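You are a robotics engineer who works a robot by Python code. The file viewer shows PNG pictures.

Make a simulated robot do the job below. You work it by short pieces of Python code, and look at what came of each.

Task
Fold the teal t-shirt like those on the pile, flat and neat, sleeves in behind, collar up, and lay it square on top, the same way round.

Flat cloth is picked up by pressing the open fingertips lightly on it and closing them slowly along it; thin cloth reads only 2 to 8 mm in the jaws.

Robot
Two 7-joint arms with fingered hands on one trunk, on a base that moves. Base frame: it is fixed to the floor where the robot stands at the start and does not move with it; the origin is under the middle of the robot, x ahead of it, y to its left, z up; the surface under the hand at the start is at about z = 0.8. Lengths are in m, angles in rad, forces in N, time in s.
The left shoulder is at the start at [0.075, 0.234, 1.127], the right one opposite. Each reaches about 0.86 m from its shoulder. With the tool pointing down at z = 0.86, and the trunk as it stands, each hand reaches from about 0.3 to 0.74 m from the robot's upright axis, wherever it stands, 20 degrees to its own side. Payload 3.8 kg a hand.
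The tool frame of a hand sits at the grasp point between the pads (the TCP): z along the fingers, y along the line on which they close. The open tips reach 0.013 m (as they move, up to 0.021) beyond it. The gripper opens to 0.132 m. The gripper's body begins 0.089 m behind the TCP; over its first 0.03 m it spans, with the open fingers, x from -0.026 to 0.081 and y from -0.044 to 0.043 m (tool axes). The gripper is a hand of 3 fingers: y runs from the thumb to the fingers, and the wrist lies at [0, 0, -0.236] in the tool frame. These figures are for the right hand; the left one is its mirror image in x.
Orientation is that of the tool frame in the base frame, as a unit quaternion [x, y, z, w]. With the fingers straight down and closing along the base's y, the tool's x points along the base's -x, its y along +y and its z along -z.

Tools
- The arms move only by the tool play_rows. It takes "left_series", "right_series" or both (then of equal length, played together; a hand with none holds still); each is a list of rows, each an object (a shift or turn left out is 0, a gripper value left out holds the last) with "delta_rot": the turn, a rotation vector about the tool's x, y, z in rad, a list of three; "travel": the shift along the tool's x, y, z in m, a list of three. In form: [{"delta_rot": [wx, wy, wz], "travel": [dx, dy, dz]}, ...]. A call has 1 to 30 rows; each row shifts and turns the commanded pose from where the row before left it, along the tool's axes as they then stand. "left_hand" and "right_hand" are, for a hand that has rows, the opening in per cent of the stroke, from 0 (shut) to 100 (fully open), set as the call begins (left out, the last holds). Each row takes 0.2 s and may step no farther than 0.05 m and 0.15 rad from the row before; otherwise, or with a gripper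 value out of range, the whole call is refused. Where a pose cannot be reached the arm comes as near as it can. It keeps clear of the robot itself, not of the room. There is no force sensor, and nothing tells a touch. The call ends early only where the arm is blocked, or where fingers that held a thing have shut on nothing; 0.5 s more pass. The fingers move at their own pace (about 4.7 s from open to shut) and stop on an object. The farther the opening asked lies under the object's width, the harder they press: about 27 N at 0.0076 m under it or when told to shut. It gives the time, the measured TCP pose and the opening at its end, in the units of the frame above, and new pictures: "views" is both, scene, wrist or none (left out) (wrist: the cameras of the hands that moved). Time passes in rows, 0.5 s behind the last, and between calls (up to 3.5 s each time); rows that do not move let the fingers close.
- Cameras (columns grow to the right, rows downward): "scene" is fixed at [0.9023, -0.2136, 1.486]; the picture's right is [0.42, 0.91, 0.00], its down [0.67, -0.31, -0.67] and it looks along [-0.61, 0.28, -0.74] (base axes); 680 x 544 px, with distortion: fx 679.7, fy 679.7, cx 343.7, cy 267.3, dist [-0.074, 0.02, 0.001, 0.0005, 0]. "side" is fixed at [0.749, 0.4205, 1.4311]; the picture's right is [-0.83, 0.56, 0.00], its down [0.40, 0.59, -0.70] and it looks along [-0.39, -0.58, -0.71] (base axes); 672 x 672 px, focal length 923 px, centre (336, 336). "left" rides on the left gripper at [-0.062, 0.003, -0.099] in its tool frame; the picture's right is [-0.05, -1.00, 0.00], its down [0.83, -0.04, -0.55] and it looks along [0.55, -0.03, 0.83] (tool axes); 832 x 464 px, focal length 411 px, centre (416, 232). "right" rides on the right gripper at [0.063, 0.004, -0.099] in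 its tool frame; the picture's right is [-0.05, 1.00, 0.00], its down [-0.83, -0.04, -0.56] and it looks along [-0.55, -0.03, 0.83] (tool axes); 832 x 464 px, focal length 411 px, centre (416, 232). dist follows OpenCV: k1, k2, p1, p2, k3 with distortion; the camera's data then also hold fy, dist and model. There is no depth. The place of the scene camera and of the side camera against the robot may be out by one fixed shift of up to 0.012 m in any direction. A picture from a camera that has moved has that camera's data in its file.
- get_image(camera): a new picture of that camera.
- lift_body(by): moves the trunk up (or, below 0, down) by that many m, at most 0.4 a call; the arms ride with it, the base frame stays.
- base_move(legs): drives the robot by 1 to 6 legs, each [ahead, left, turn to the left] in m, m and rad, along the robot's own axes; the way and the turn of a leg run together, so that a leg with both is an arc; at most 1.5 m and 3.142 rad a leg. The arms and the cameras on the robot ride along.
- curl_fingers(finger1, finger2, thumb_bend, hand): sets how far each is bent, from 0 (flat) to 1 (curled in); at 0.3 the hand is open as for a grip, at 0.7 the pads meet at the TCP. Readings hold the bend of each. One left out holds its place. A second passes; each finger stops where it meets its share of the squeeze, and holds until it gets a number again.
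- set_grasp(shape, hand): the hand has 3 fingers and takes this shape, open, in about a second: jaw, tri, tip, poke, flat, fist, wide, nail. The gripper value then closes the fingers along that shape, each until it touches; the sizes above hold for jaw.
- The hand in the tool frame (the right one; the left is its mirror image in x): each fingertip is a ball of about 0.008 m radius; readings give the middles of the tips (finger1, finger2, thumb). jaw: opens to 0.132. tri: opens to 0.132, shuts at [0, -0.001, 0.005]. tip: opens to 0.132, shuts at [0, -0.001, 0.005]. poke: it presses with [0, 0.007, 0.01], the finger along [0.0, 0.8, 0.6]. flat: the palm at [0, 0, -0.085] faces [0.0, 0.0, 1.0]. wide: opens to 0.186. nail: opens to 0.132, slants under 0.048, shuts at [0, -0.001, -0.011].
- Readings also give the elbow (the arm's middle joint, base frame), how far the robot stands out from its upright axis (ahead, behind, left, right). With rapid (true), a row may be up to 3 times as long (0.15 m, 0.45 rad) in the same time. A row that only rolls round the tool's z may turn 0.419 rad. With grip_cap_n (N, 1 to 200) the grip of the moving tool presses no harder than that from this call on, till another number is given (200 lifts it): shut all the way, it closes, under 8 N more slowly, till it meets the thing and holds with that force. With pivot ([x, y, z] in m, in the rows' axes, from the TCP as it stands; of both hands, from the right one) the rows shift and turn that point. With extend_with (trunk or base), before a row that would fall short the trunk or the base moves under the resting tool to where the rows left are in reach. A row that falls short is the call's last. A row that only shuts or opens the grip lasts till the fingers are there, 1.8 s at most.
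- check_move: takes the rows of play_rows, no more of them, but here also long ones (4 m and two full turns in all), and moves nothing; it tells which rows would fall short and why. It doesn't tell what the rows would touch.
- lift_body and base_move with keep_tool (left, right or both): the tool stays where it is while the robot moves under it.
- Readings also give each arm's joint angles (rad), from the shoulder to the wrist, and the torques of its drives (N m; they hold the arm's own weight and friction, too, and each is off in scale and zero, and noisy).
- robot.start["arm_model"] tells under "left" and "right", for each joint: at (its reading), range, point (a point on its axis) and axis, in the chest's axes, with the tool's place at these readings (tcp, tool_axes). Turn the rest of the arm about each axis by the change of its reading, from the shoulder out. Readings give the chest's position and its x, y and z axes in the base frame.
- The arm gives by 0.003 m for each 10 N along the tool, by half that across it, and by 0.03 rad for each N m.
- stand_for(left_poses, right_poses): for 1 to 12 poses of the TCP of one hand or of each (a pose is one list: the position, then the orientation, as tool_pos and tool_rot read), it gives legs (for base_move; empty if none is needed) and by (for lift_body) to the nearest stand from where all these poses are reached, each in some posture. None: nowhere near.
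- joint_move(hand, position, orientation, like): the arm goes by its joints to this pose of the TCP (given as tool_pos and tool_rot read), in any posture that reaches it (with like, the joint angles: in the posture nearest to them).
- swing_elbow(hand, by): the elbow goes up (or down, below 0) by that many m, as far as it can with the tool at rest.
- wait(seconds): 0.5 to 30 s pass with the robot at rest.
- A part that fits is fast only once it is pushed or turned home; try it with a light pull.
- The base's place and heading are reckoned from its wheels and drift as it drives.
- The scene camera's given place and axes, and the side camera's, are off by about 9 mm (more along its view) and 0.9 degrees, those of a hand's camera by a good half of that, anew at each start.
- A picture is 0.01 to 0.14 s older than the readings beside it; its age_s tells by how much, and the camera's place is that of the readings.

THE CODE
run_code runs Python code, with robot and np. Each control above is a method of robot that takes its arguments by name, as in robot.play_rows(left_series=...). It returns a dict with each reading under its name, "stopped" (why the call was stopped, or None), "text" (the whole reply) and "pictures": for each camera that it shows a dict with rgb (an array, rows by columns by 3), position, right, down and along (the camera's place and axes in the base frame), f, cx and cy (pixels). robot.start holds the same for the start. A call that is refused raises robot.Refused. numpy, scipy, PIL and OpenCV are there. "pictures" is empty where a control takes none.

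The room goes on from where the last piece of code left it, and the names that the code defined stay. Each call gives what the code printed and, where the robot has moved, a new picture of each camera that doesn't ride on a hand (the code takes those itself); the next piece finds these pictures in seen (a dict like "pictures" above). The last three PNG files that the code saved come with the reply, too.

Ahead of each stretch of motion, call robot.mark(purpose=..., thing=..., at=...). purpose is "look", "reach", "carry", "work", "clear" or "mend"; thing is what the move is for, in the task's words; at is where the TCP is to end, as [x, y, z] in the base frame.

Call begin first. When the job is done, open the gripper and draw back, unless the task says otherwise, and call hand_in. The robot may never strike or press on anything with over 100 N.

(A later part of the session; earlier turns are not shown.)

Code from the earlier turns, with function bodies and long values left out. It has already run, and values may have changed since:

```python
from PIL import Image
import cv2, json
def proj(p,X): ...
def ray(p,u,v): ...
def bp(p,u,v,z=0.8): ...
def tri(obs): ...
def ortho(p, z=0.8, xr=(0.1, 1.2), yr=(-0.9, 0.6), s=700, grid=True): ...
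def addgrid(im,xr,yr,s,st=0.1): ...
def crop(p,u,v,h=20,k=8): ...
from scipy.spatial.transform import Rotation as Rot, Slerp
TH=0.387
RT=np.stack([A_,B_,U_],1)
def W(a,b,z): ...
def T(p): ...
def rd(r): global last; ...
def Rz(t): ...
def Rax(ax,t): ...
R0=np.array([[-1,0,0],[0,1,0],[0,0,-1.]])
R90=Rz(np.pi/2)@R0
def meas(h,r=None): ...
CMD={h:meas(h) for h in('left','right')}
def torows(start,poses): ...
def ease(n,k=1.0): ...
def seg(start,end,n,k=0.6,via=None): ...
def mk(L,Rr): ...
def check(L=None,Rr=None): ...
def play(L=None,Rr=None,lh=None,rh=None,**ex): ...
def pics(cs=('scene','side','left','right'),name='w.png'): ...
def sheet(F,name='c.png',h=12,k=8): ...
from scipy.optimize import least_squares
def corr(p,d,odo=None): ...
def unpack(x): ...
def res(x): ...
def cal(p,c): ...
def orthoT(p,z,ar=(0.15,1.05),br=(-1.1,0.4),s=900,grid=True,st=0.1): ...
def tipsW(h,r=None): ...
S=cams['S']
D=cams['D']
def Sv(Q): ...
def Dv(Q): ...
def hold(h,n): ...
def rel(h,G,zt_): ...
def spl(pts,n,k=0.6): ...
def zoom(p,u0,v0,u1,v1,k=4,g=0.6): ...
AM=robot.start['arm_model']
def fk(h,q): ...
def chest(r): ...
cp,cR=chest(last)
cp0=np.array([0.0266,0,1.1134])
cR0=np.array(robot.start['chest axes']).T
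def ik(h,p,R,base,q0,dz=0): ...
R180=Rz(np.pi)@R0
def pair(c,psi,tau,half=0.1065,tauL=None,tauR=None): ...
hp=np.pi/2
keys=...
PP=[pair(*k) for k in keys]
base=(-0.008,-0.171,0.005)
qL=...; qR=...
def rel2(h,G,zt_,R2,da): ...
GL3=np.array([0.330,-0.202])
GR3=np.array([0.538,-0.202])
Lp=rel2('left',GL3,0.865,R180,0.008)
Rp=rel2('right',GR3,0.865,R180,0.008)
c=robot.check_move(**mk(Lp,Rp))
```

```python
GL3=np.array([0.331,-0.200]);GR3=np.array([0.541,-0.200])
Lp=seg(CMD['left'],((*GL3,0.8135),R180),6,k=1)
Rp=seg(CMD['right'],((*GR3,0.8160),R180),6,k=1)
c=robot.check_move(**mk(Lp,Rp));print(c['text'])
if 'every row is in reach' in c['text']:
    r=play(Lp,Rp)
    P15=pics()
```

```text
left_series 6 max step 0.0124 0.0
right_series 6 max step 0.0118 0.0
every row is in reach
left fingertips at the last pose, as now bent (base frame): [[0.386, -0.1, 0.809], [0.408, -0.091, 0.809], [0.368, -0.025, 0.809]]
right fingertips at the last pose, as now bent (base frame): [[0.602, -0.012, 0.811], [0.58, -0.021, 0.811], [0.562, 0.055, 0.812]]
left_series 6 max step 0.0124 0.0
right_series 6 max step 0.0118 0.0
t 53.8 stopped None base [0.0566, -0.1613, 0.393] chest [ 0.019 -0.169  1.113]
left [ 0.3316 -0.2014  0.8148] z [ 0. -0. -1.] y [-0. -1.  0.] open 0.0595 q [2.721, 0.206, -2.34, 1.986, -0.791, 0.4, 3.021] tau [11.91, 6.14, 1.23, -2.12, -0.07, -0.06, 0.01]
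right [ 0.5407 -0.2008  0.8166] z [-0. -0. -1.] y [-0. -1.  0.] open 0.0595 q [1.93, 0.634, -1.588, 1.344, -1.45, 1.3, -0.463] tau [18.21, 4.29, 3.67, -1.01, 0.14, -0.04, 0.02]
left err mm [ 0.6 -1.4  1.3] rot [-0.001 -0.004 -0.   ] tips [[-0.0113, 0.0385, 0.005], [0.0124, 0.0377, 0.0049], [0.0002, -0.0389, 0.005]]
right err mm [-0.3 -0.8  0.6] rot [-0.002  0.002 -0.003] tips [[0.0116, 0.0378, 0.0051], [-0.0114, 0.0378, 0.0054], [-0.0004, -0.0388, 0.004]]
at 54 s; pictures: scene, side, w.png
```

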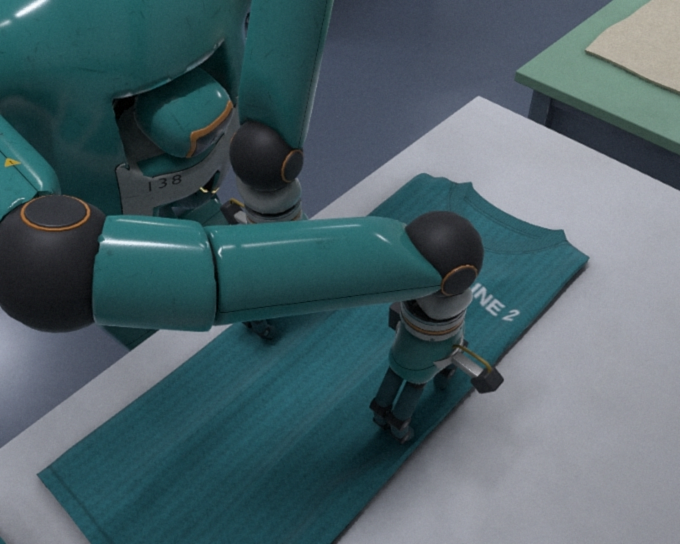

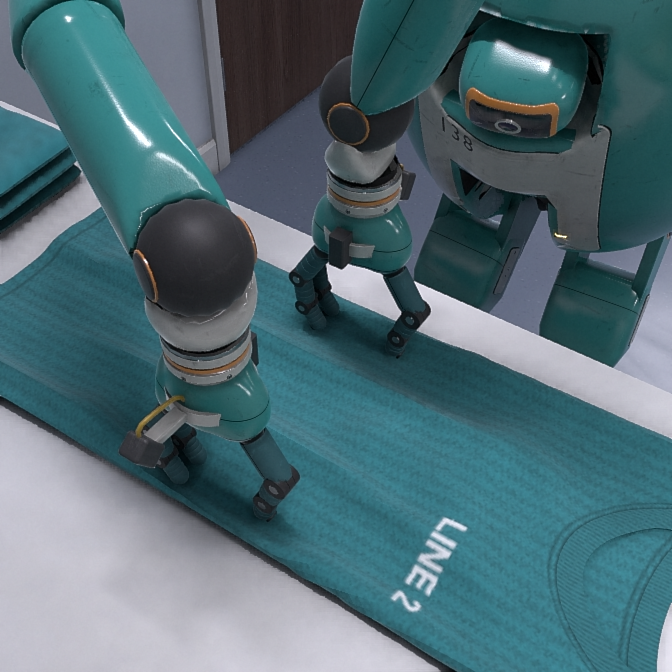

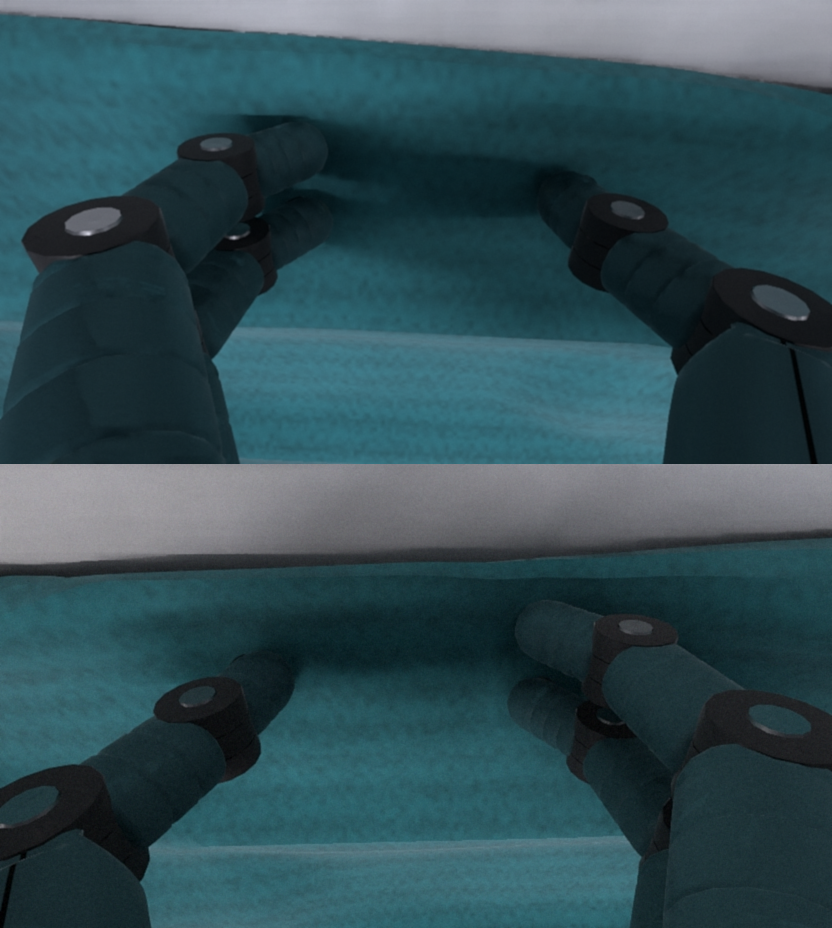

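```python
robot.mark(purpose='work',thing='teal t-shirt: pinch the line of the half fold',at=W(*GR3,0.8135).tolist())
r=play([((*GL3,0.8115),R180)]*12,[((*GR3,0.8133),R180)]*12,lh=0,rh=0)
P16=pics()
```

```text
left_series 12 max step 0.002 0.0
right_series 12 max step 0.0027 0.0
t 56.7 stopped None base [0.0566, -0.1614, 0.393] chest [ 0.018 -0.17   1.113]
left [ 0.3315 -0.2035  0.8147] z [ 0.01 -0.   -1.  ] y [-0. -1.  0.] open 0.005 q [2.721, 0.204, -2.34, 1.983, -0.791, 0.398, 3.021] tau [10.59, 5.28, -0.07, -0.09, -0.1, 0.46, -0.06]
right [ 0.5411 -0.2013  0.8174] z [ 0.  0. -1.] y [-0. -1.  0.] open 0.0063 q [1.929, 0.635, -1.587, 1.346, -1.454, 1.299, -0.463] tau [15.12, 3.17, 2.89, -0.7, 0.18, -0.71, 0.03]
left err mm [ 0.5 -3.5  3.2] rot [-0.003 -0.006 -0.   ] tips [[-0.0125, 0.0099, 0.0061], [0.0117, 0.0116, 0.0059], [-0.0005, -0.0138, 0.0049]]
right err mm [ 0.1 -1.3  4.1] rot [ 0.     0.    -0.003] tips [[0.012, 0.0091, 0.0059], [-0.0115, 0.0101, 0.007], [-0.0007, -0.0165, 0.0052]]
at 57 s; pictures: scene, side, w.png
```

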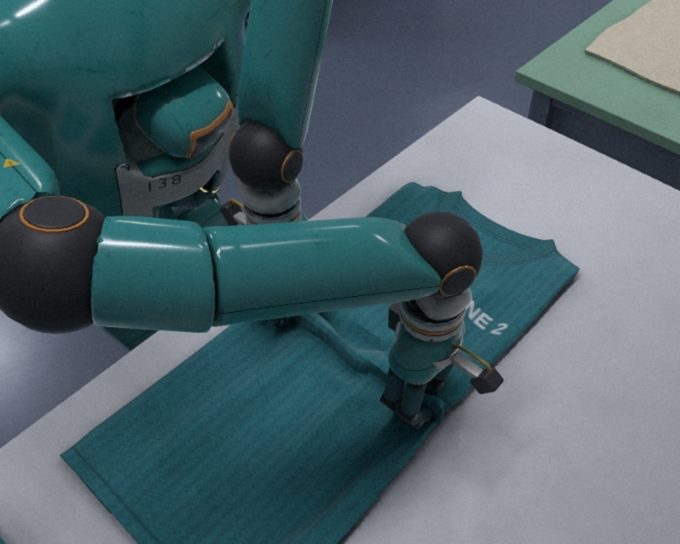

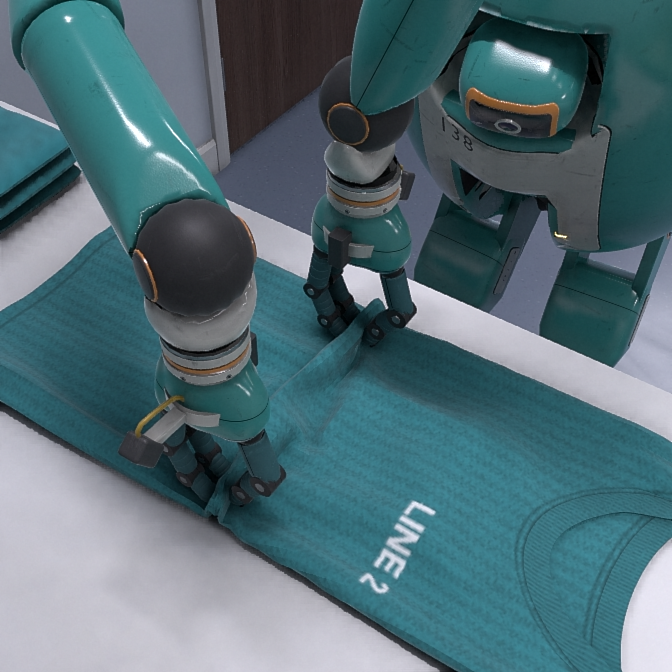

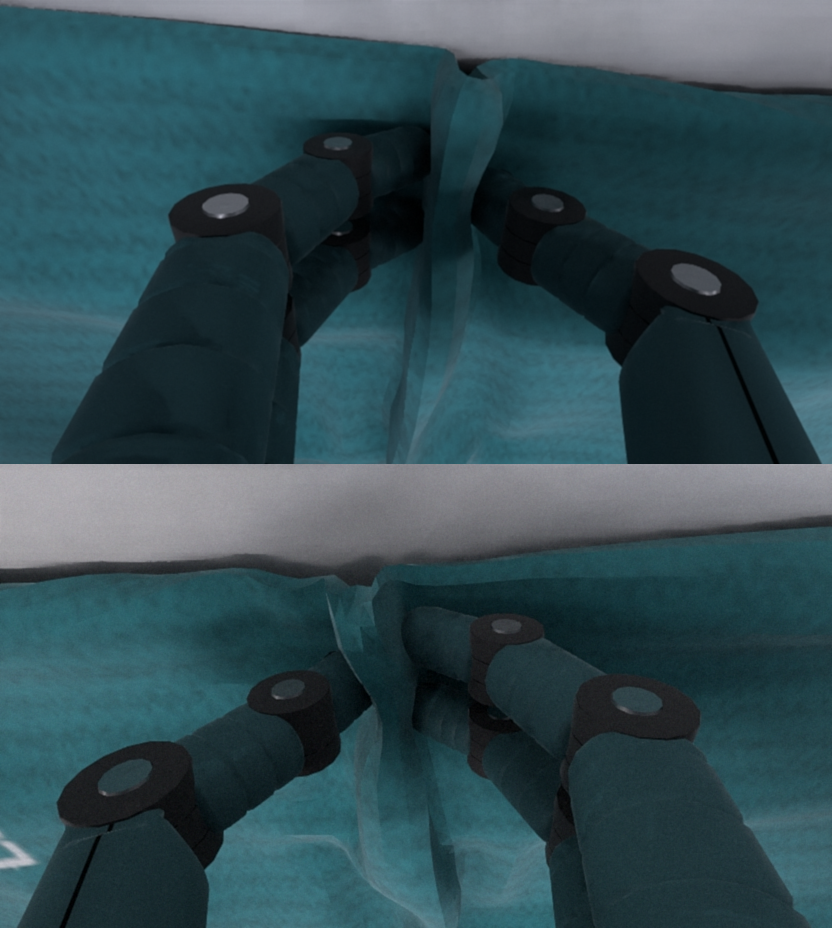

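```python
robot.mark(purpose='carry',thing='teal t-shirt: lift at the half fold',at=W(0.542,-0.2,1.19).tolist())
zs=0.8125+(0.96-0.8125)*ease(10,0.6)
Lp=[((0.330,-0.2,z-0.001),R180) for z in zs];Rp=[((0.542,-0.2,z+0.001),R180) for z in zs]
c=robot.check_move(**mk(Lp,Rp));print(c['text'])
if 'every row is in reach' in c['text']:
    r=play(Lp,Rp)
    P17=pics()
```

```text
left_series 10 max step 0.019 0.0
right_series 10 max step 0.019 0.0
every row is in reach
left fingertips at the last pose, as now bent (base frame): [[0.373, -0.072, 0.954], [0.396, -0.064, 0.954], [0.377, -0.049, 0.955]]
right fingertips at the last pose, as now bent (base frame): [[0.592, 0.017, 0.956], [0.57, 0.007, 0.956], [0.573, 0.032, 0.957]]
left_series 10 max step 0.019 0.0
right_series 10 max step 0.019 0.0
t 59.8 stopped None base [0.0566, -0.1613, 0.393] chest [ 0.019 -0.17   1.113]
left [ 0.3305 -0.2012  0.9588] z [ 0.01  0.   -1.  ] y [ 0. -1. -0.] open 0.004 q [2.923, 0.503, -2.173, 2.007, -0.621, 0.77, 2.876] tau [11.2, 5.47, 2.21, -4.08, -0.03, 0.07, -0.08]
right [ 0.5422 -0.2005  0.9606] z [-0.  0. -1.] y [ 0. -1. -0.] open 0.0061 q [2.124, 0.71, -1.47, 1.344, -1.309, 1.529, -0.49] tau [19.2, 4.37, 4.12, -1.85, -0.07, 0.08, -0.02]
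left err mm [ 0.5 -1.2 -0.2] rot [ 0.003 -0.007  0.002] tips [[-0.0115, 0.0066, 0.0049], [0.0121, 0.0069, 0.0049], [-0.0007, -0.0138, 0.0035]]
right err mm [ 0.2 -0.5 -0.4] rot [0.004 0.001 0.002] tips [[0.012, 0.0067, 0.0057], [-0.0123, 0.0073, 0.0048], [0.0002, -0.0146, 0.004]]
at 60 s; pictures: scene, side, w.png
```

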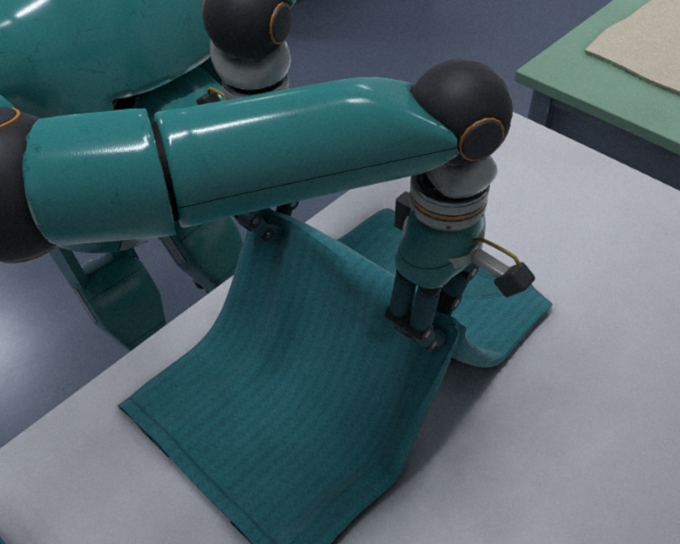

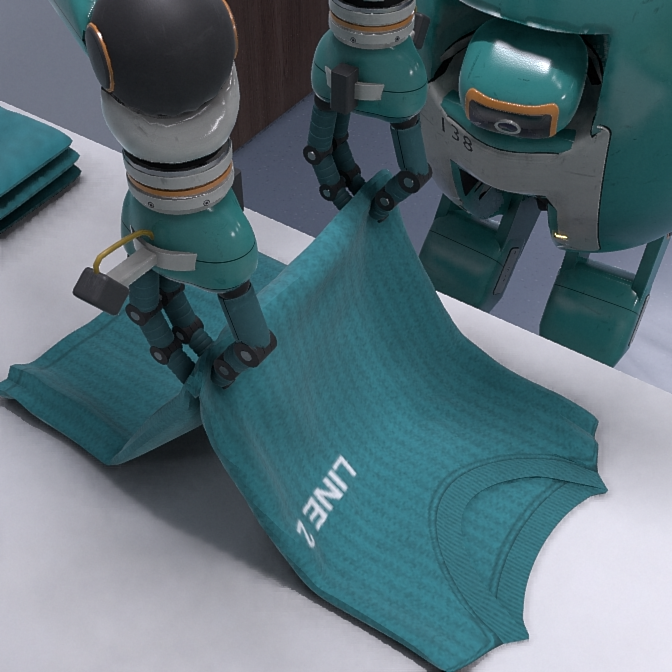

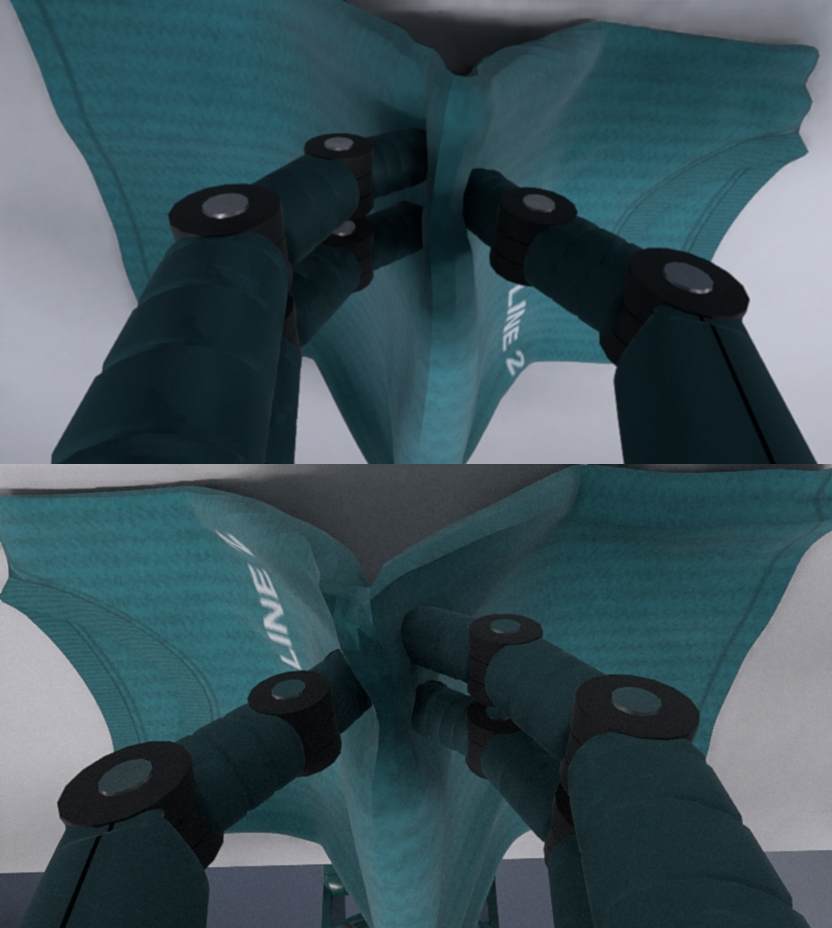

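```python
from scipy.interpolate import PchipInterpolator as PI
def pairpath(keys,ts,n,half=0.106):
    f=PI(ts,np.array(keys,float));out=[]
    for t in np.linspace(0,ts[-1],n+1)[1:]:
        v=f(t);l,r_=pair(v[:3],v[3],v[4],half)
        out.append(((l[0]+[0,0,-0.001],l[1]),(r_[0]+[0,0,0.001],r_[1])))
    return [o[0] for o in out],[o[1] for o in out]
keys=[(0.436,-0.2,0.96,hp,0),(0.436,-0.2,0.975,hp,0),(0.436,-0.2,1.14,hp,0),(0.436,-0.2,1.2,hp-0.2,0.1),(0.445,-0.2,1.222,0.8,0.3),(0.46,-0.2,1.225,0.1,0.48),(0.462,-0.2,1.225,0.0,0.5)]
Lp,Rp=pairpath(keys,[0,1.5,10,14.5,21,28,30],30)
c=robot.check_move(**mk(Lp,Rp));print(c['text'])
if 'every row is in reach' in c['text']:
    r=play(Lp,Rp)
    P18=pics()
```

```text
left_series 30 max step 0.0222 0.116
right_series 30 max step 0.0222 0.116
every row is in reach
left fingertips at the last pose, as now bent (base frame): [[0.456, 0.096, 1.216], [0.465, 0.074, 1.216], [0.476, 0.092, 1.227]]
right fingertips at the last pose, as now bent (base frame): [[0.545, -0.122, 1.218], [0.536, -0.099, 1.218], [0.557, -0.104, 1.229]]
left_series 30 max step 0.0222 0.116
right_series 30 max step 0.0222 0.116
t 67.8 stopped None base [0.0566, -0.1613, 0.393] chest [ 0.019 -0.17   1.113]
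left [ 0.4624 -0.0955  1.2241] z [ 0.48  0.   -0.88] y [-0.88  0.   -0.48] open 0.0037 q [2.688, 1.04, -1.449, 1.752, -1.276, 1.637, 1.29] tau [12.49, 0.92, 4.34, -3.22, -0.67, -0.11, -0.08]
right [ 0.4628 -0.3071  1.2259] z [ 0.48  0.   -0.88] y [-0.88 -0.   -0.48] open 0.0051 q [2.695, 1.229, -1.478, 1.833, -1.262, 1.639, 1.183] tau [11.61, -0.19, 3.41, -3.64, -0.64, -0.17, -0.01]
left err mm [ 0.4 -1.5  0.1] rot [ 0.004 -0.002  0.   ] tips [[-0.0115, 0.0066, 0.0049], [0.0121, 0.0069, 0.0049], [-0.0007, -0.0138, 0.0035]]
right err mm [ 0.8 -1.1 -0.1] rot [0.    0.002 0.004] tips [[0.012, 0.0056, 0.0048], [-0.0118, 0.0048, 0.0042], [-0.0003, -0.0119, 0.0025]]
at 68 s; pictures: scene, side, w.png
```

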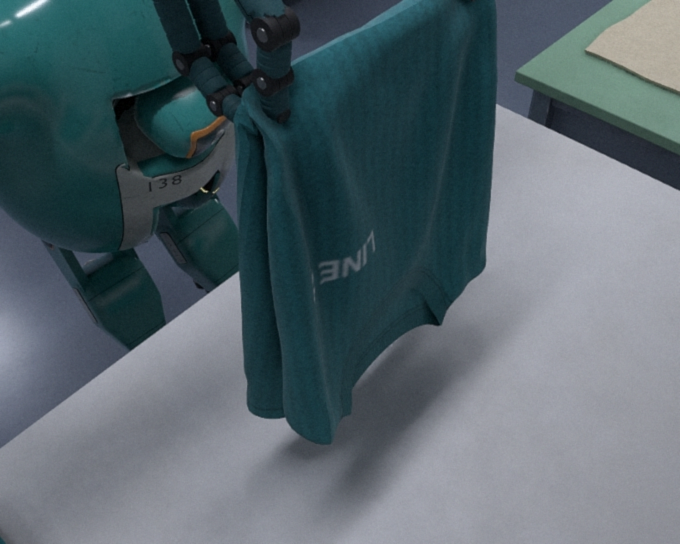

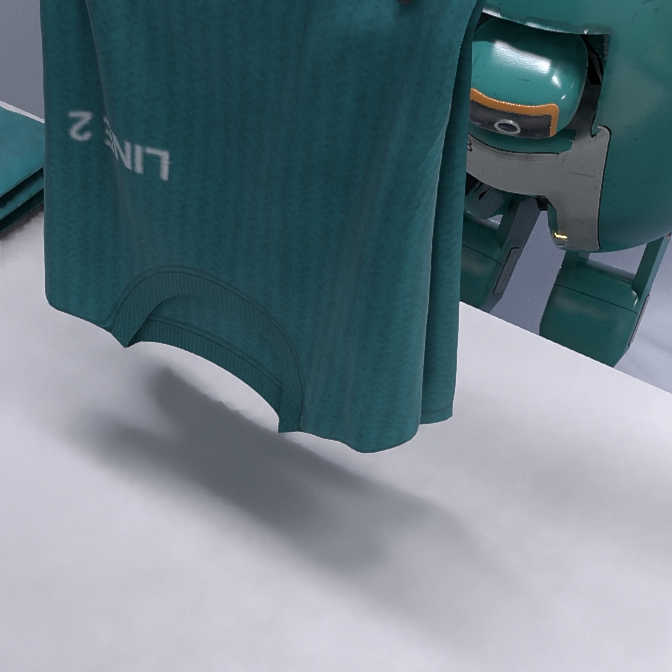

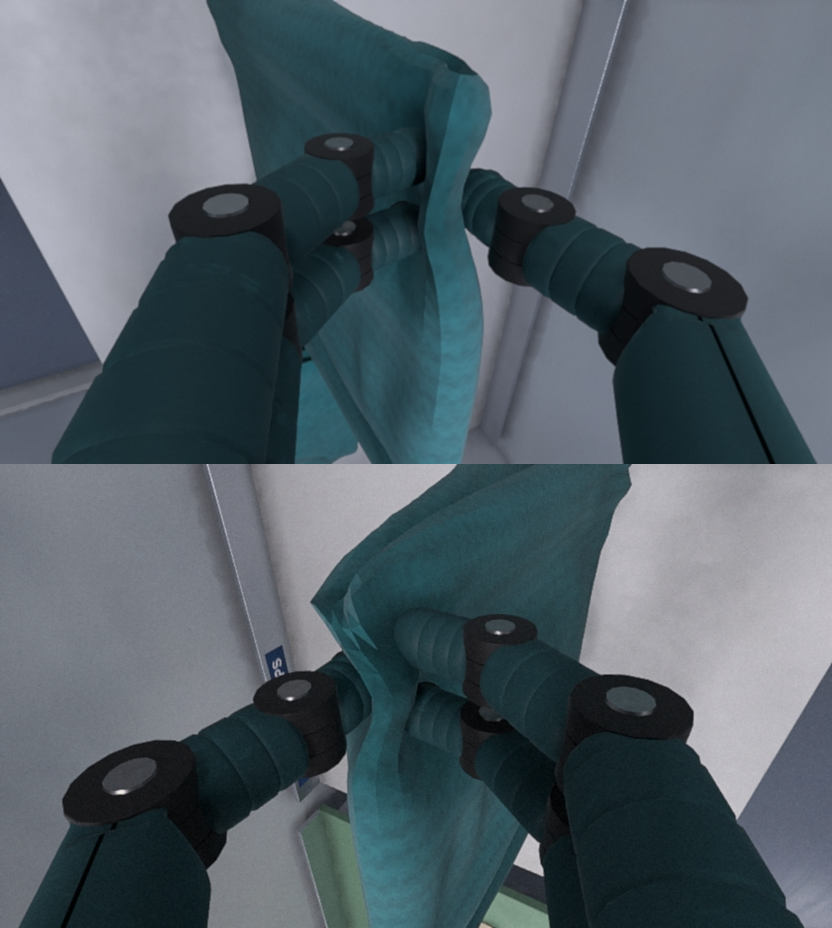

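```python
for n,a,b in[('tipL',(440,325),(279,432)),('tipR',(350,415),(125,347)),('shR',(331,443),(49,303)),('shL',(484,270),(385,448))]:
    X_,e=tri([(S,*a),(D,*b)]);print(n,T(X_).round(3),e)
qL0=np.array(last['left_joint angles']);qR0=np.array(last['right_joint angles'])
rgm=np.array(AM['left']['range'])
def evalbase(base,taus,verbose=False):
    qL,qR=qL0.copy(),qR0.copy();worst=9;err=0
    c0=np.array([base[0],base[1],0])+Rz(base[2])@np.array([0.47,-0.03,1.225])
    seq=[(c0*0.5+np.array([0.422,-0.965,1.22])*0.5,(base[2]-hp)/2,0.55)]+[((0.422,b,z),-hp,t) for (b,z),t in zip([(-0.965,1.21),(-0.85,1.1),(-0.74,0.99),(-0.625,0.885)],taus)]
    for c_,ps,t in seq:
        l,r_=pair(c_,ps,t,0.106)
        qL,e1,pl=ik('left',*l,base,qL);qR,e2,pr=ik('right',*r_,base,qR)
        m=min(np.minimum(q-rgm[:,0],rgm[:,1]-q).min() for q in(qL,qR));worst=min(worst,m);err=max(err,e1,e2)
        if verbose: print('  ',qL.round(2),round(e1,4),qR.round(2),round(e2,4),pl[3].round(2),pr[3].round(2))
    return round(worst,2),round(err,4)
for base in[(-0.03,-0.58,-0.5),(-0.05,-0.58,-0.6),(-0.05,-0.62,-0.6),(-0.06,-0.56,-0.7),(-0.07,-0.62,-0.5)]:
    for taus in[(0.6,0.55,0.45,0.35),(0.8,0.65,0.5,0.35)]:
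        print(base,taus,evalbase(base,taus))
evalbase((-0.05,-0.58,-0.6),(0.65,0.6,0.5,0.35),True)
```

```text
tipL [ 0.526 -0.151  0.896] [array([-0.1, -0.3]), array([-0.2,  0.4])]
tipR [ 0.528 -0.298  0.902] [array([-0.6, -1. ]), array([-0.9,  1.1])]
shR [ 0.55  -0.346  0.943] [array([-0.6, -1. ]), array([-0.9,  1. ])]
shL [ 0.519 -0.07   0.919] [array([-3.1, -5.1]), array([-5.9,  7.6])]
(-0.03, -0.58, -0.5) (0.6, 0.55, 0.45, 0.35) (np.float64(0.05), np.float64(0.0077))
(-0.03, -0.58, -0.5) (0.8, 0.65, 0.5, 0.35) (np.float64(0.05), np.float64(0.0))
(-0.05, -0.58, -0.6) (0.6, 0.55, 0.45, 0.35) (np.float64(0.1), np.float64(0.0005))
(-0.05, -0.58, -0.6) (0.8, 0.65, 0.5, 0.35) (np.float64(0.07), np.float64(0.0))
(-0.05, -0.62, -0.6) (0.6, 0.55, 0.45, 0.35) (np.float64(0.09), np.float64(0.0))
(-0.05, -0.62, -0.6) (0.8, 0.65, 0.5, 0.35) (np.float64(0.05), np.float64(0.0))
(-0.06, -0.56, -0.7) (0.6, 0.55, 0.45, 0.35) (np.float64(0.14), np.float64(0.0002))
(-0.06, -0.56, -0.7) (0.8, 0.65, 0.5, 0.35) (np.float64(0.13), np.float64(0.0))
(-0.07, -0.62, -0.5) (0.6, 0.55, 0.45, 0.35) (np.float64(0.06), np.float64(0.0078))
(-0.07, -0.62, -0.5) (0.8, 0.65, 0.5, 0.35) (np.float64(0.05), np.float64(0.0))
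   [ 2.48  0.97 -1.39  1.38 -1.32  1.43  0.53] 0.0 [ 2.75  1.04 -1.6   1.71 -1.33  1.77  1.64] 0.0 [ 0.4  -0.48  1.31] [-0.03 -1.02  1.36]
   [ 2.35  0.59 -1.24  0.53 -1.19  1.42 -0.43] 0.0001 [ 2.73  0.73 -1.74  1.4  -1.35  1.92  1.99] 0.0 [ 0.38 -0.6   1.27] [ 0.05 -0.96  1.37]
   [ 2.09  1.11 -1.27  1.41 -1.22  1.21 -0.18] 0.0 [ 2.67  0.54 -1.71  1.59 -1.23  1.79  2.39] 0.0 [ 0.45 -0.44  1.22] [ 0.1  -0.92  1.34]
   [ 1.9   1.4  -1.34  1.76 -1.26  1.08 -0.2 ] 0.0 [ 2.57  0.27 -1.68  1.57 -1.21  1.62  2.66] 0.0 [ 0.45 -0.34  1.19] [ 0.15 -0.86  1.29]
   [ 1.72  1.6  -1.45  1.93 -1.33  0.98 -0.32] 0.0 [ 2.45 -0.04 -1.68  1.39 -1.24  1.46  2.79] 0.0 [ 0.42 -0.27  1.18] [ 0.19 -0.79  1.22]
at 68 s; pictures: none, as the robot has not moved
```

```python
P18b=pics(name='w2.png')
R18=cal(P18b['right'],'right');L18=cal(P18b['left'],'left')
for n,o in[('hemR',[(S,250,413),(R18,630,18)]),('hemL',[(D,452,416),(L18,207,0)])]:
    X_,e=tri(o);print(n,T(X_).round(3),e)
for z in(0.89,0.905,0.92): print(z,T(bp(S,249,411,z)).round(3),T(bp(S,283,418,z)).round(3),T(bp(D,452,416,z)).round(3),T(bp(D,421,424,z)).round(3))
Image.fromarray(zoom(P18b['scene'],200,40,520,470,3)).save('z.png')
Image.fromarray(zoom(P18b['side'],20,0,500,480,2)).save('z2.png')
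```

```text
hemR [ 0.437 -0.33   0.856] [array([14.6, -8.1]), array([ 11.6, -21.1])]
hemL [ 0.442 -0.064  0.892] [array([-13.7,  -4.4]), array([ -6.8, -14.8])]
0.89 [ 0.448 -0.356  0.89 ] [ 0.478 -0.339  0.89 ] [ 0.439 -0.054  0.89 ] [ 0.458 -0.07   0.89 ]
0.905 [ 0.456 -0.361  0.905] [ 0.485 -0.344  0.905] [ 0.45  -0.05   0.905] [ 0.469 -0.065  0.905]
0.92 [ 0.464 -0.366  0.92 ] [ 0.492 -0.35   0.92 ] [ 0.462 -0.045  0.92 ] [ 0.48 -0.06  0.92]
at 68 s; pictures: w2.png, z.png, z2.png
```

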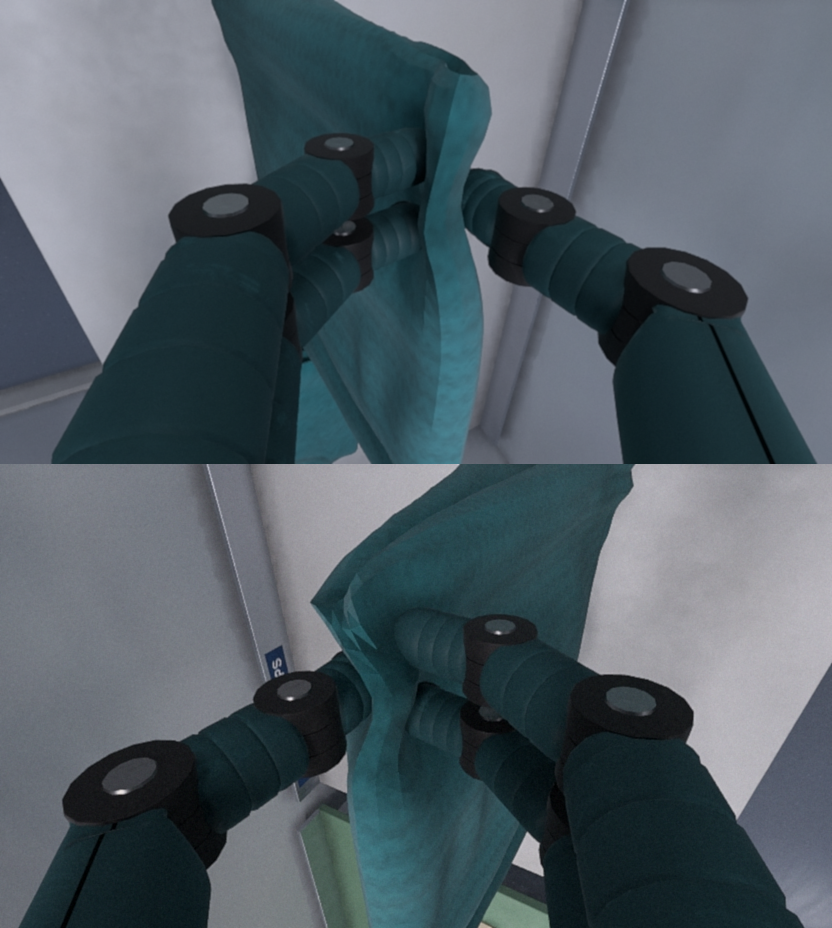

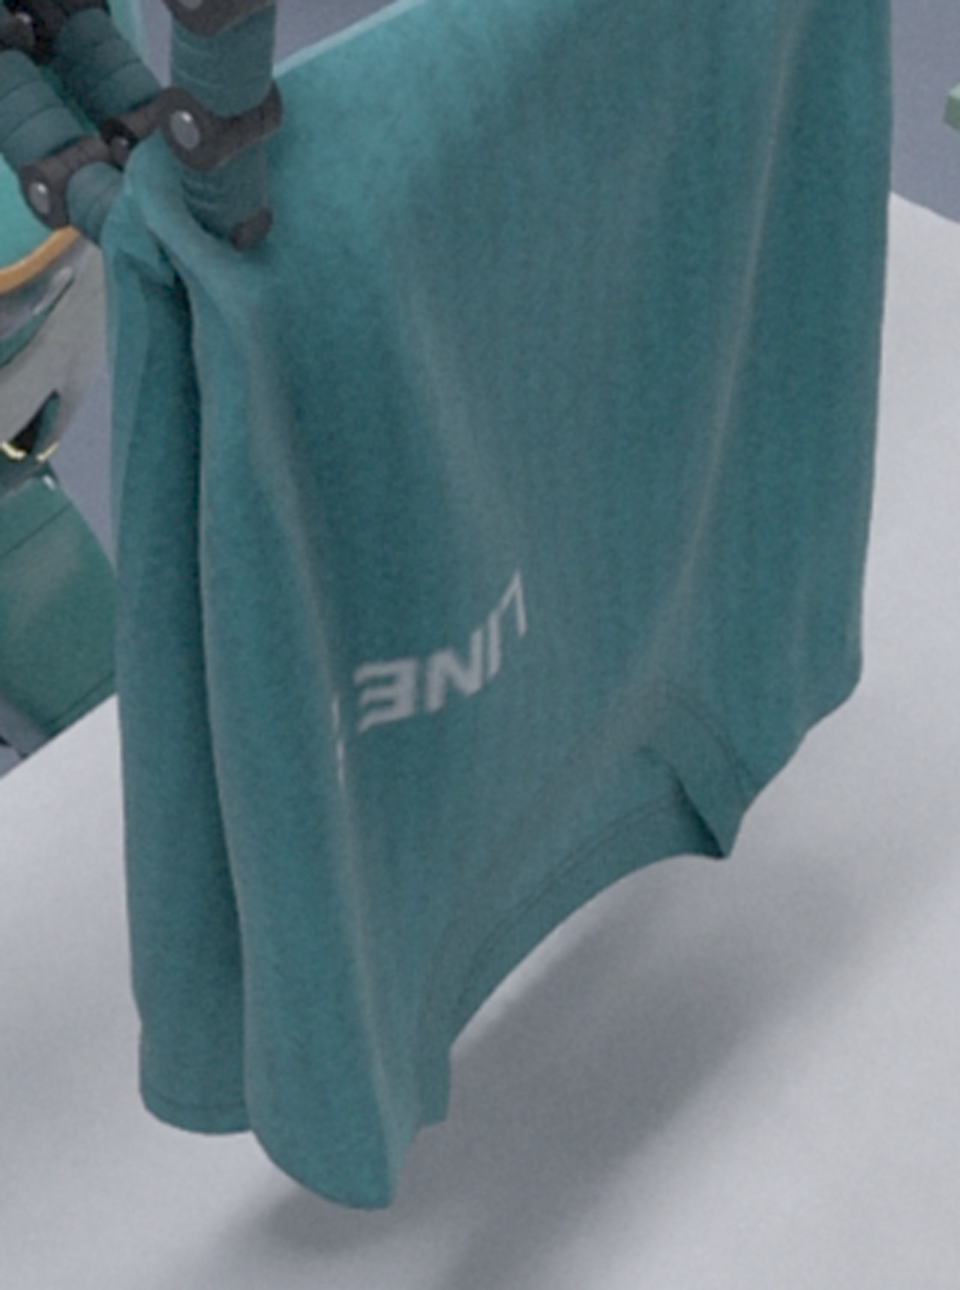

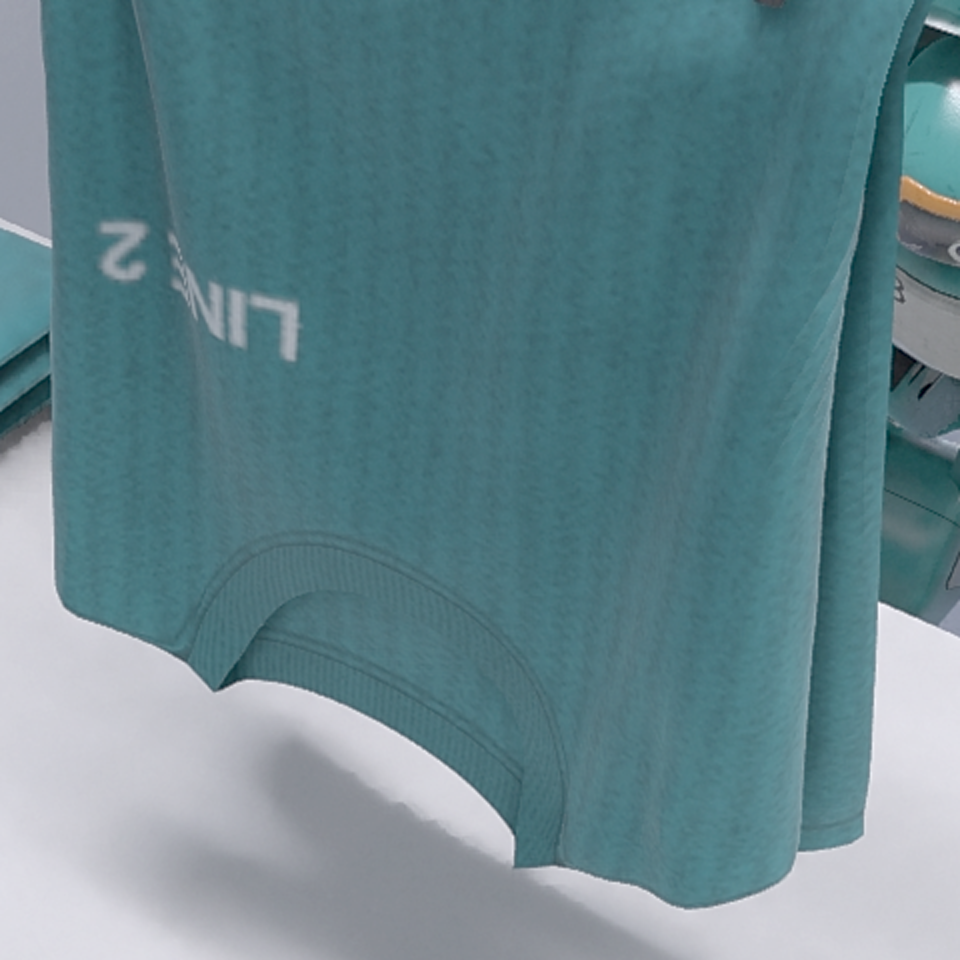

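```python
print(evalbase((-0.055,-0.59,-0.65),(0.65,0.6,0.5,0.35),True))
x0,y0,h0=last['robot x, y, heading']
tg=W(-0.055,-0.59,0)[:2]-[x0,y0]; th=TH-0.65-h0
c,s=np.cos(h0),np.sin(h0); tg=np.array([[c,s],[-s,c]])@tg
M=np.array([[np.sin(th),-(1-np.cos(th))],[1-np.cos(th),np.sin(th)]])/th
uv=np.linalg.solve(M,tg); print(uv,th)
before=last
robot.mark(purpose='carry',thing='folded teal t-shirt to the pile',at=W(0.316,-0.96,1.21).tolist())
r=rd(robot.base_move(legs=[[float(uv[0]),float(uv[1]),float(th)]]))
def rebase(b0,b1):
    x0,y0,h0=b0['robot x, y, heading'];x1,y1,h1=b1['robot x, y, heading'];Rd=Rz(h1-h0)
    for h in CMD:
        p,R=CMD[h];CMD[h]=(Rd@(p-T([x0,y0,0]))+T([x1,y1,0]),Rd@R)
        print(h,'cmd-meas',((CMD[h][0]-meas(h,b1)[0])*1000).round(1))
rebase(before,r)
P19=pics()
```

```text
[ 2.48  1.03 -1.39  1.42 -1.32  1.43  0.54] 0.0 [ 2.75  0.99 -1.6   1.68 -1.33  1.75  1.63] 0.0 [ 0.41 -0.5   1.31] [-0.04 -1.02  1.37]
   [ 2.31  0.76 -1.25  0.73 -1.19  1.4  -0.34] 0.0 [ 2.74  0.64 -1.73  1.32 -1.35  1.9   1.96] 0.0 [ 0.4  -0.58  1.27] [ 0.05 -0.95  1.36]
   [ 2.08  1.22 -1.28  1.48 -1.2   1.2  -0.17] 0.0 [ 2.68  0.45 -1.69  1.5  -1.23  1.78  2.36] 0.0 [ 0.45 -0.44  1.22] [ 0.09 -0.91  1.34]
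   [ 1.89  1.51 -1.36  1.81 -1.23  1.06 -0.23] 0.0 [ 2.58  0.18 -1.67  1.48 -1.2   1.63  2.61] 0.0 [ 0.44 -0.34  1.2 ] [ 0.14 -0.85  1.29]
   [ 1.71  1.71 -1.48  1.96 -1.31  0.95 -0.36] 0.0 [ 2.47 -0.12 -1.67  1.28 -1.22  1.47  2.73] 0.0 [ 0.41 -0.28  1.19] [ 0.17 -0.78  1.22]
(np.float64(0.11), np.float64(0.0))
[ 0.09014509 -0.41993567] -0.656
t 73.0 stopped None base [0.1715, -0.5633, -0.264] chest [-0.034 -0.605  1.113]
left [ 0.3626 -0.8159  1.2239] z [ 0.38 -0.29 -0.88] y [-0.69  0.53 -0.48] open 0.0039 q [2.69, 1.04, -1.449, 1.754, -1.276, 1.637, 1.293] tau [12.35, 1.47, 4.35, -3.64, -0.62, -0.05, -0.08]
right [ 0.2345 -0.9841  1.2256] z [ 0.38 -0.29 -0.88] y [-0.7   0.53 -0.48] open 0.0051 q [2.693, 1.227, -1.477, 1.831, -1.262, 1.639, 1.183] tau [12.4, 0.09, 3.47, -3.13, -0.69, -0.29, 0.01]
left cmd-meas [3.  2.9 0.1]
right cmd-meas [1.6 3.3 0.4]
at 74 s; pictures: scene, side, w.png
```

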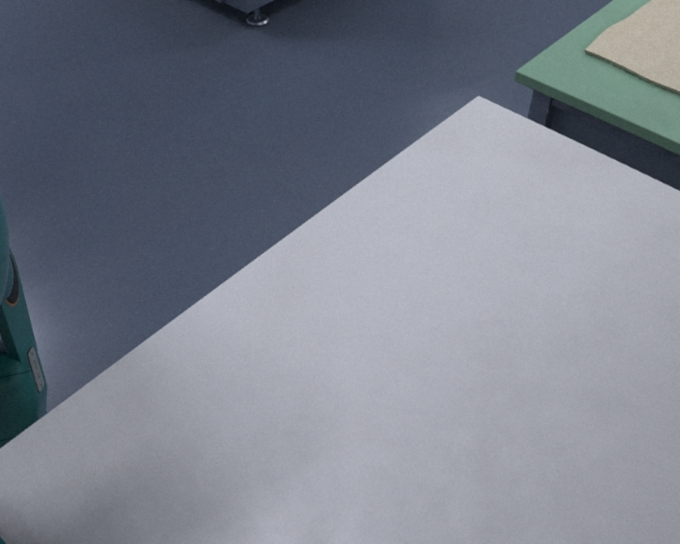

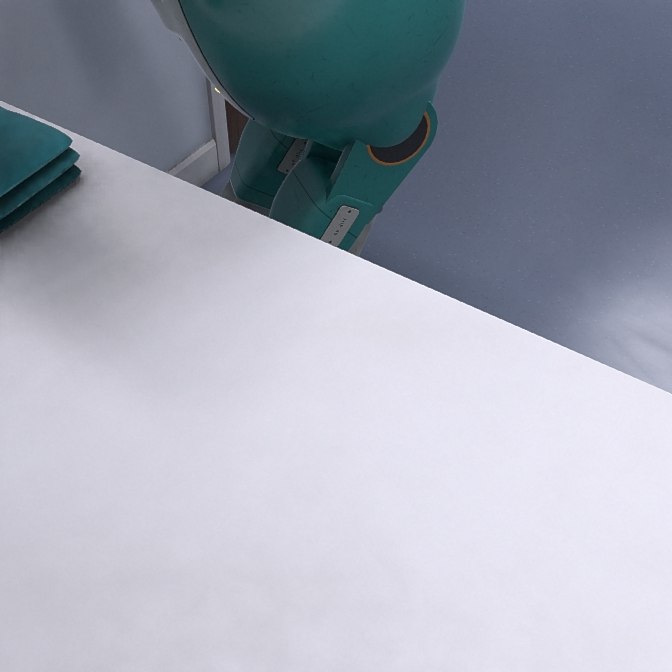

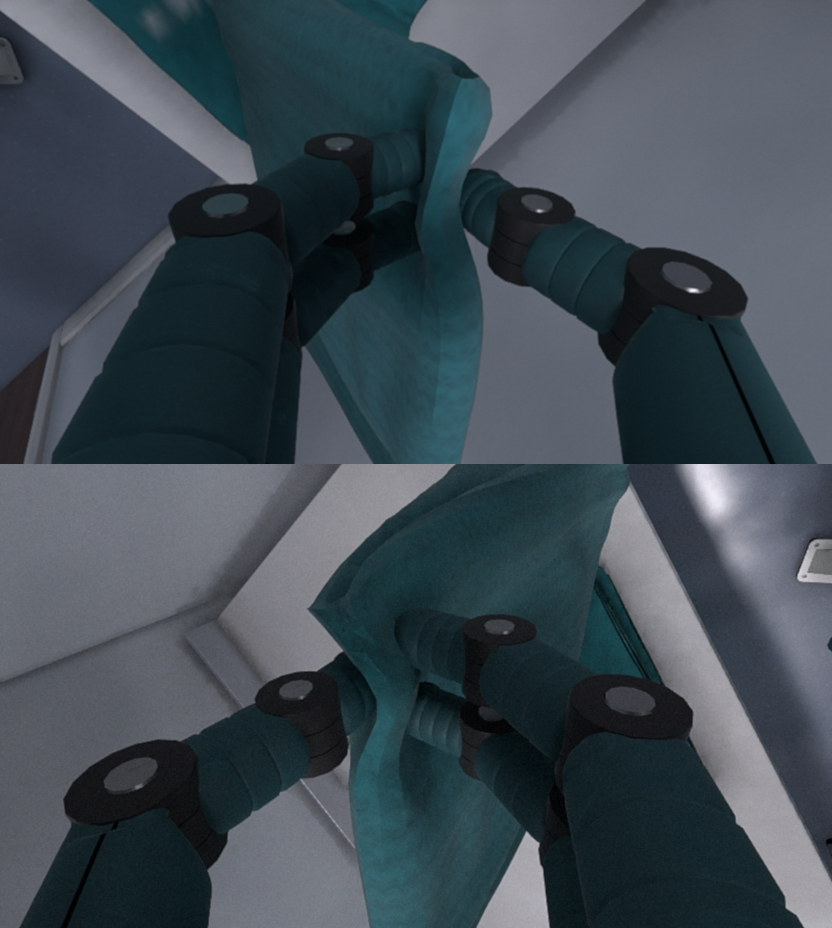

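```python
L19=cal(P19['left'],'left');R19=cal(P19['right'],'right')
print(T(bp(L19,475,165,0.8)),T(bp(L19,645,0,0.8)),T(bp(R19,218,156,0.8)),T(bp(R19,335,0,0.8)))
print('edge',T(bp(L19,0,12,0.798)),T(bp(L19,222,180,0.798)),T(bp(R19,632,20,0.798)),T(bp(R19,831,370,0.798)))
pile=np.array([(0.289,-0.604),(0.285,-0.76),(0.283,-0.90),(0.287,-0.925),(0.336,-0.942),(0.35,-0.956),(0.385,-0.944),(0.42,-0.941),(0.46,-0.944),(0.493,-0.955),(0.508,-0.94),(0.557,-0.924),(0.561,-0.9),(0.557,-0.76),(0.556,-0.61),(0.42,-0.602)])
def over(p,pts,z,col=(255,0,0),im=None,g=0.7):
    im=((p['rgb']/255.)**g*255).astype(np.uint8).copy() if im is None else im
    pts=np.array(pts);pp=np.vstack([np.linspace(pts[i],pts[(i+1)%len(pts)],12) for i in range(len(pts))])
    uv=proj(p,np.c_[pp,np.full(len(pp),z)]@RT.T)
    for u,v in uv:
        if -5<u<900 and -5<v<700: cv2.circle(im,(int(round(u)),int(round(v))),1,col,-1)
    return im
Image.fromarray(np.vstack([over(L19,pile,0.8485),over(R19,pile,0.8485)])).resize((1248,1392),Image.LANCZOS).save('o.png')
```

```text
[ 0.50595701 -1.2170248   0.8       ] [ 0.90808023 -1.21291265  0.8       ] [ 0.96220125 -1.20532478  0.8       ] [ 0.50117678 -1.21027638  0.8       ]
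edge [ 0.2283393  -0.70831308  0.798     ] [ 0.2247892  -0.93964749  0.798     ] [ 0.22071737 -0.97093989  0.798     ] [ 0.20824074 -0.49443958  0.798     ]
at 74 s; pictures: o.png
```

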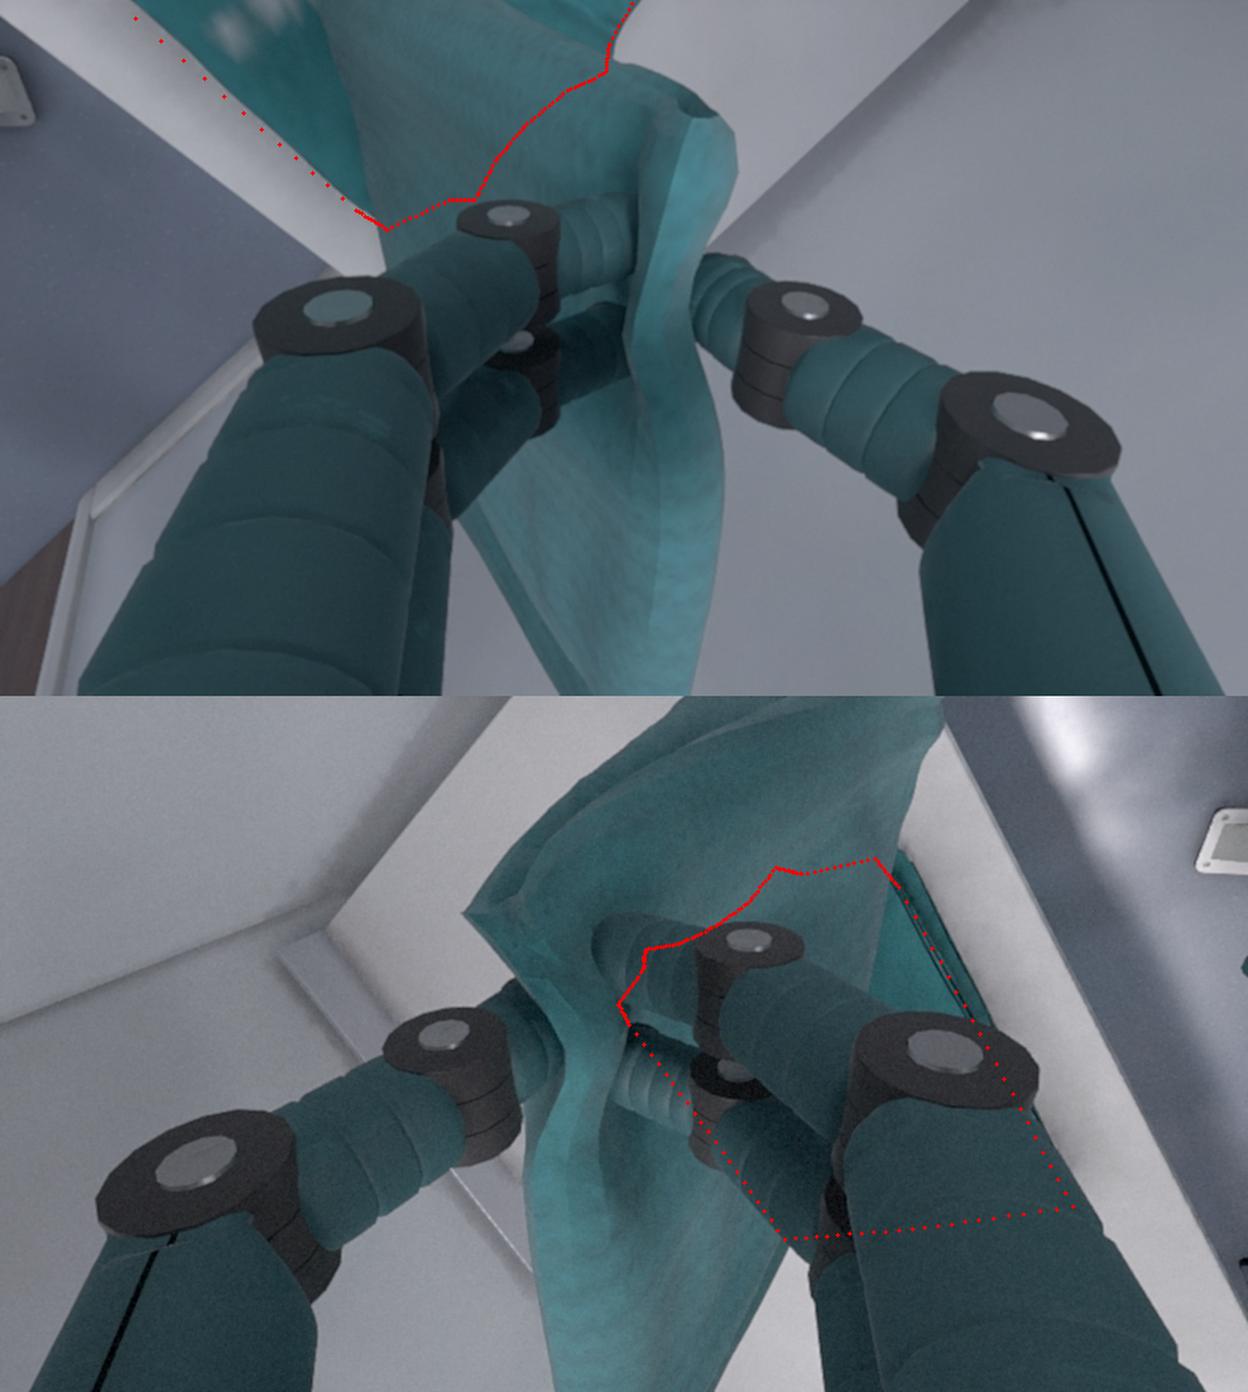

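```python
print('elbows',T(last['right_elbow']),T(last['left_elbow']))
for h in CMD: CMD[h]=(meas(h)[0]+[0.0,0.001,0],meas(h)[1])
cL,cR_=CMD['left'][0],CMD['right'][0];c0=(cL+cR_)/2;d=cL-cR_;psi0=np.arctan2(-d[0],d[1]);print(c0,psi0,np.linalg.norm(d))
keys=[(*c0,psi0,0.5),(c0[0]+0.006,c0[1]-0.003,1.225,psi0-0.04,0.505),(0.421,-0.966,1.214,-hp+0.04,0.645),(0.427,-0.97,1.212,-hp,0.65)]
Lp,Rp=pairpath(keys,[0,2,16,18],18)
c=robot.check_move(**mk(Lp,Rp));print(c['text'])
if 'every row is in reach' in c['text']:
    r=play(Lp,Rp);print('elbows',T(last['right_elbow']),T(last['left_elbow']))
    P20=pics(name='w2.png')
    L20=cal(P20['left'],'left');R20=cal(P20['right'],'right')
    Image.fromarray(np.vstack([over(L20,pile,0.8485),over(R20,pile,0.8485)])).resize((1248,1392),Image.LANCZOS).save('o.png')
```

```text
elbows [-0.10070201 -1.06052445  1.342     ] [ 0.37558094 -0.47691908  1.355     ]
[ 0.29856323 -0.89898966  1.22475   ] -0.650679867634711 0.21141359937336107
left_series 18 max step 0.0192 0.077
right_series 18 max step 0.0079 0.077
every row is in reach
left fingertips at the last pose, as now bent (base frame): [[0.87, -0.691, 1.203], [0.848, -0.7, 1.203], [0.865, -0.709, 1.215]]
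right fingertips at the last pose, as now bent (base frame): [[0.652, -0.781, 1.206], [0.674, -0.772, 1.207], [0.668, -0.788, 1.218]]
left_series 18 max step 0.0192 0.077
right_series 18 max step 0.0079 0.077
t 78.1 stopped None base [0.1716, -0.5634, -0.264] chest [-0.034 -0.605  1.113]
left [ 0.5333 -0.9707  1.2097] z [ 0.  -0.6 -0.8] y [-0.   0.8 -0.6] open 0.0037 q [2.327, 0.707, -1.258, 0.634, -1.192, 1.415, -0.389] tau [20.39, 4.46, 3.2, -0.37, 0.03, -0.75, -0.06]
right [ 0.3207 -0.9709  1.2127] z [ 0.   -0.61 -0.8 ] y [-0.    0.8  -0.61] open 0.005 q [2.726, 0.637, -1.721, 1.283, -1.365, 1.904, 1.93] tau [16.04, 5.57, 2.6, -3.18, -0.87, 0.39, 0.05]
left err mm [ 0.3 -0.7 -1.3] rot [ 0.004 -0.001  0.002] tips [[-0.0115, 0.0066, 0.0049], [0.0121, 0.0069, 0.0049], [0.0002, -0.0128, 0.0041]]
right err mm [-0.3 -0.9 -0.3] rot [ 0.    -0.003  0.002] tips [[0.0121, 0.0055, 0.0042], [-0.0118, 0.0048, 0.0042], [-0.0001, -0.0107, 0.0035]]
elbows [ 0.04816599 -0.94723041  1.361     ] [ 0.39483555 -0.5973958   1.2679    ]
at 79 s; pictures: scene, side, w2.png, o.png
```

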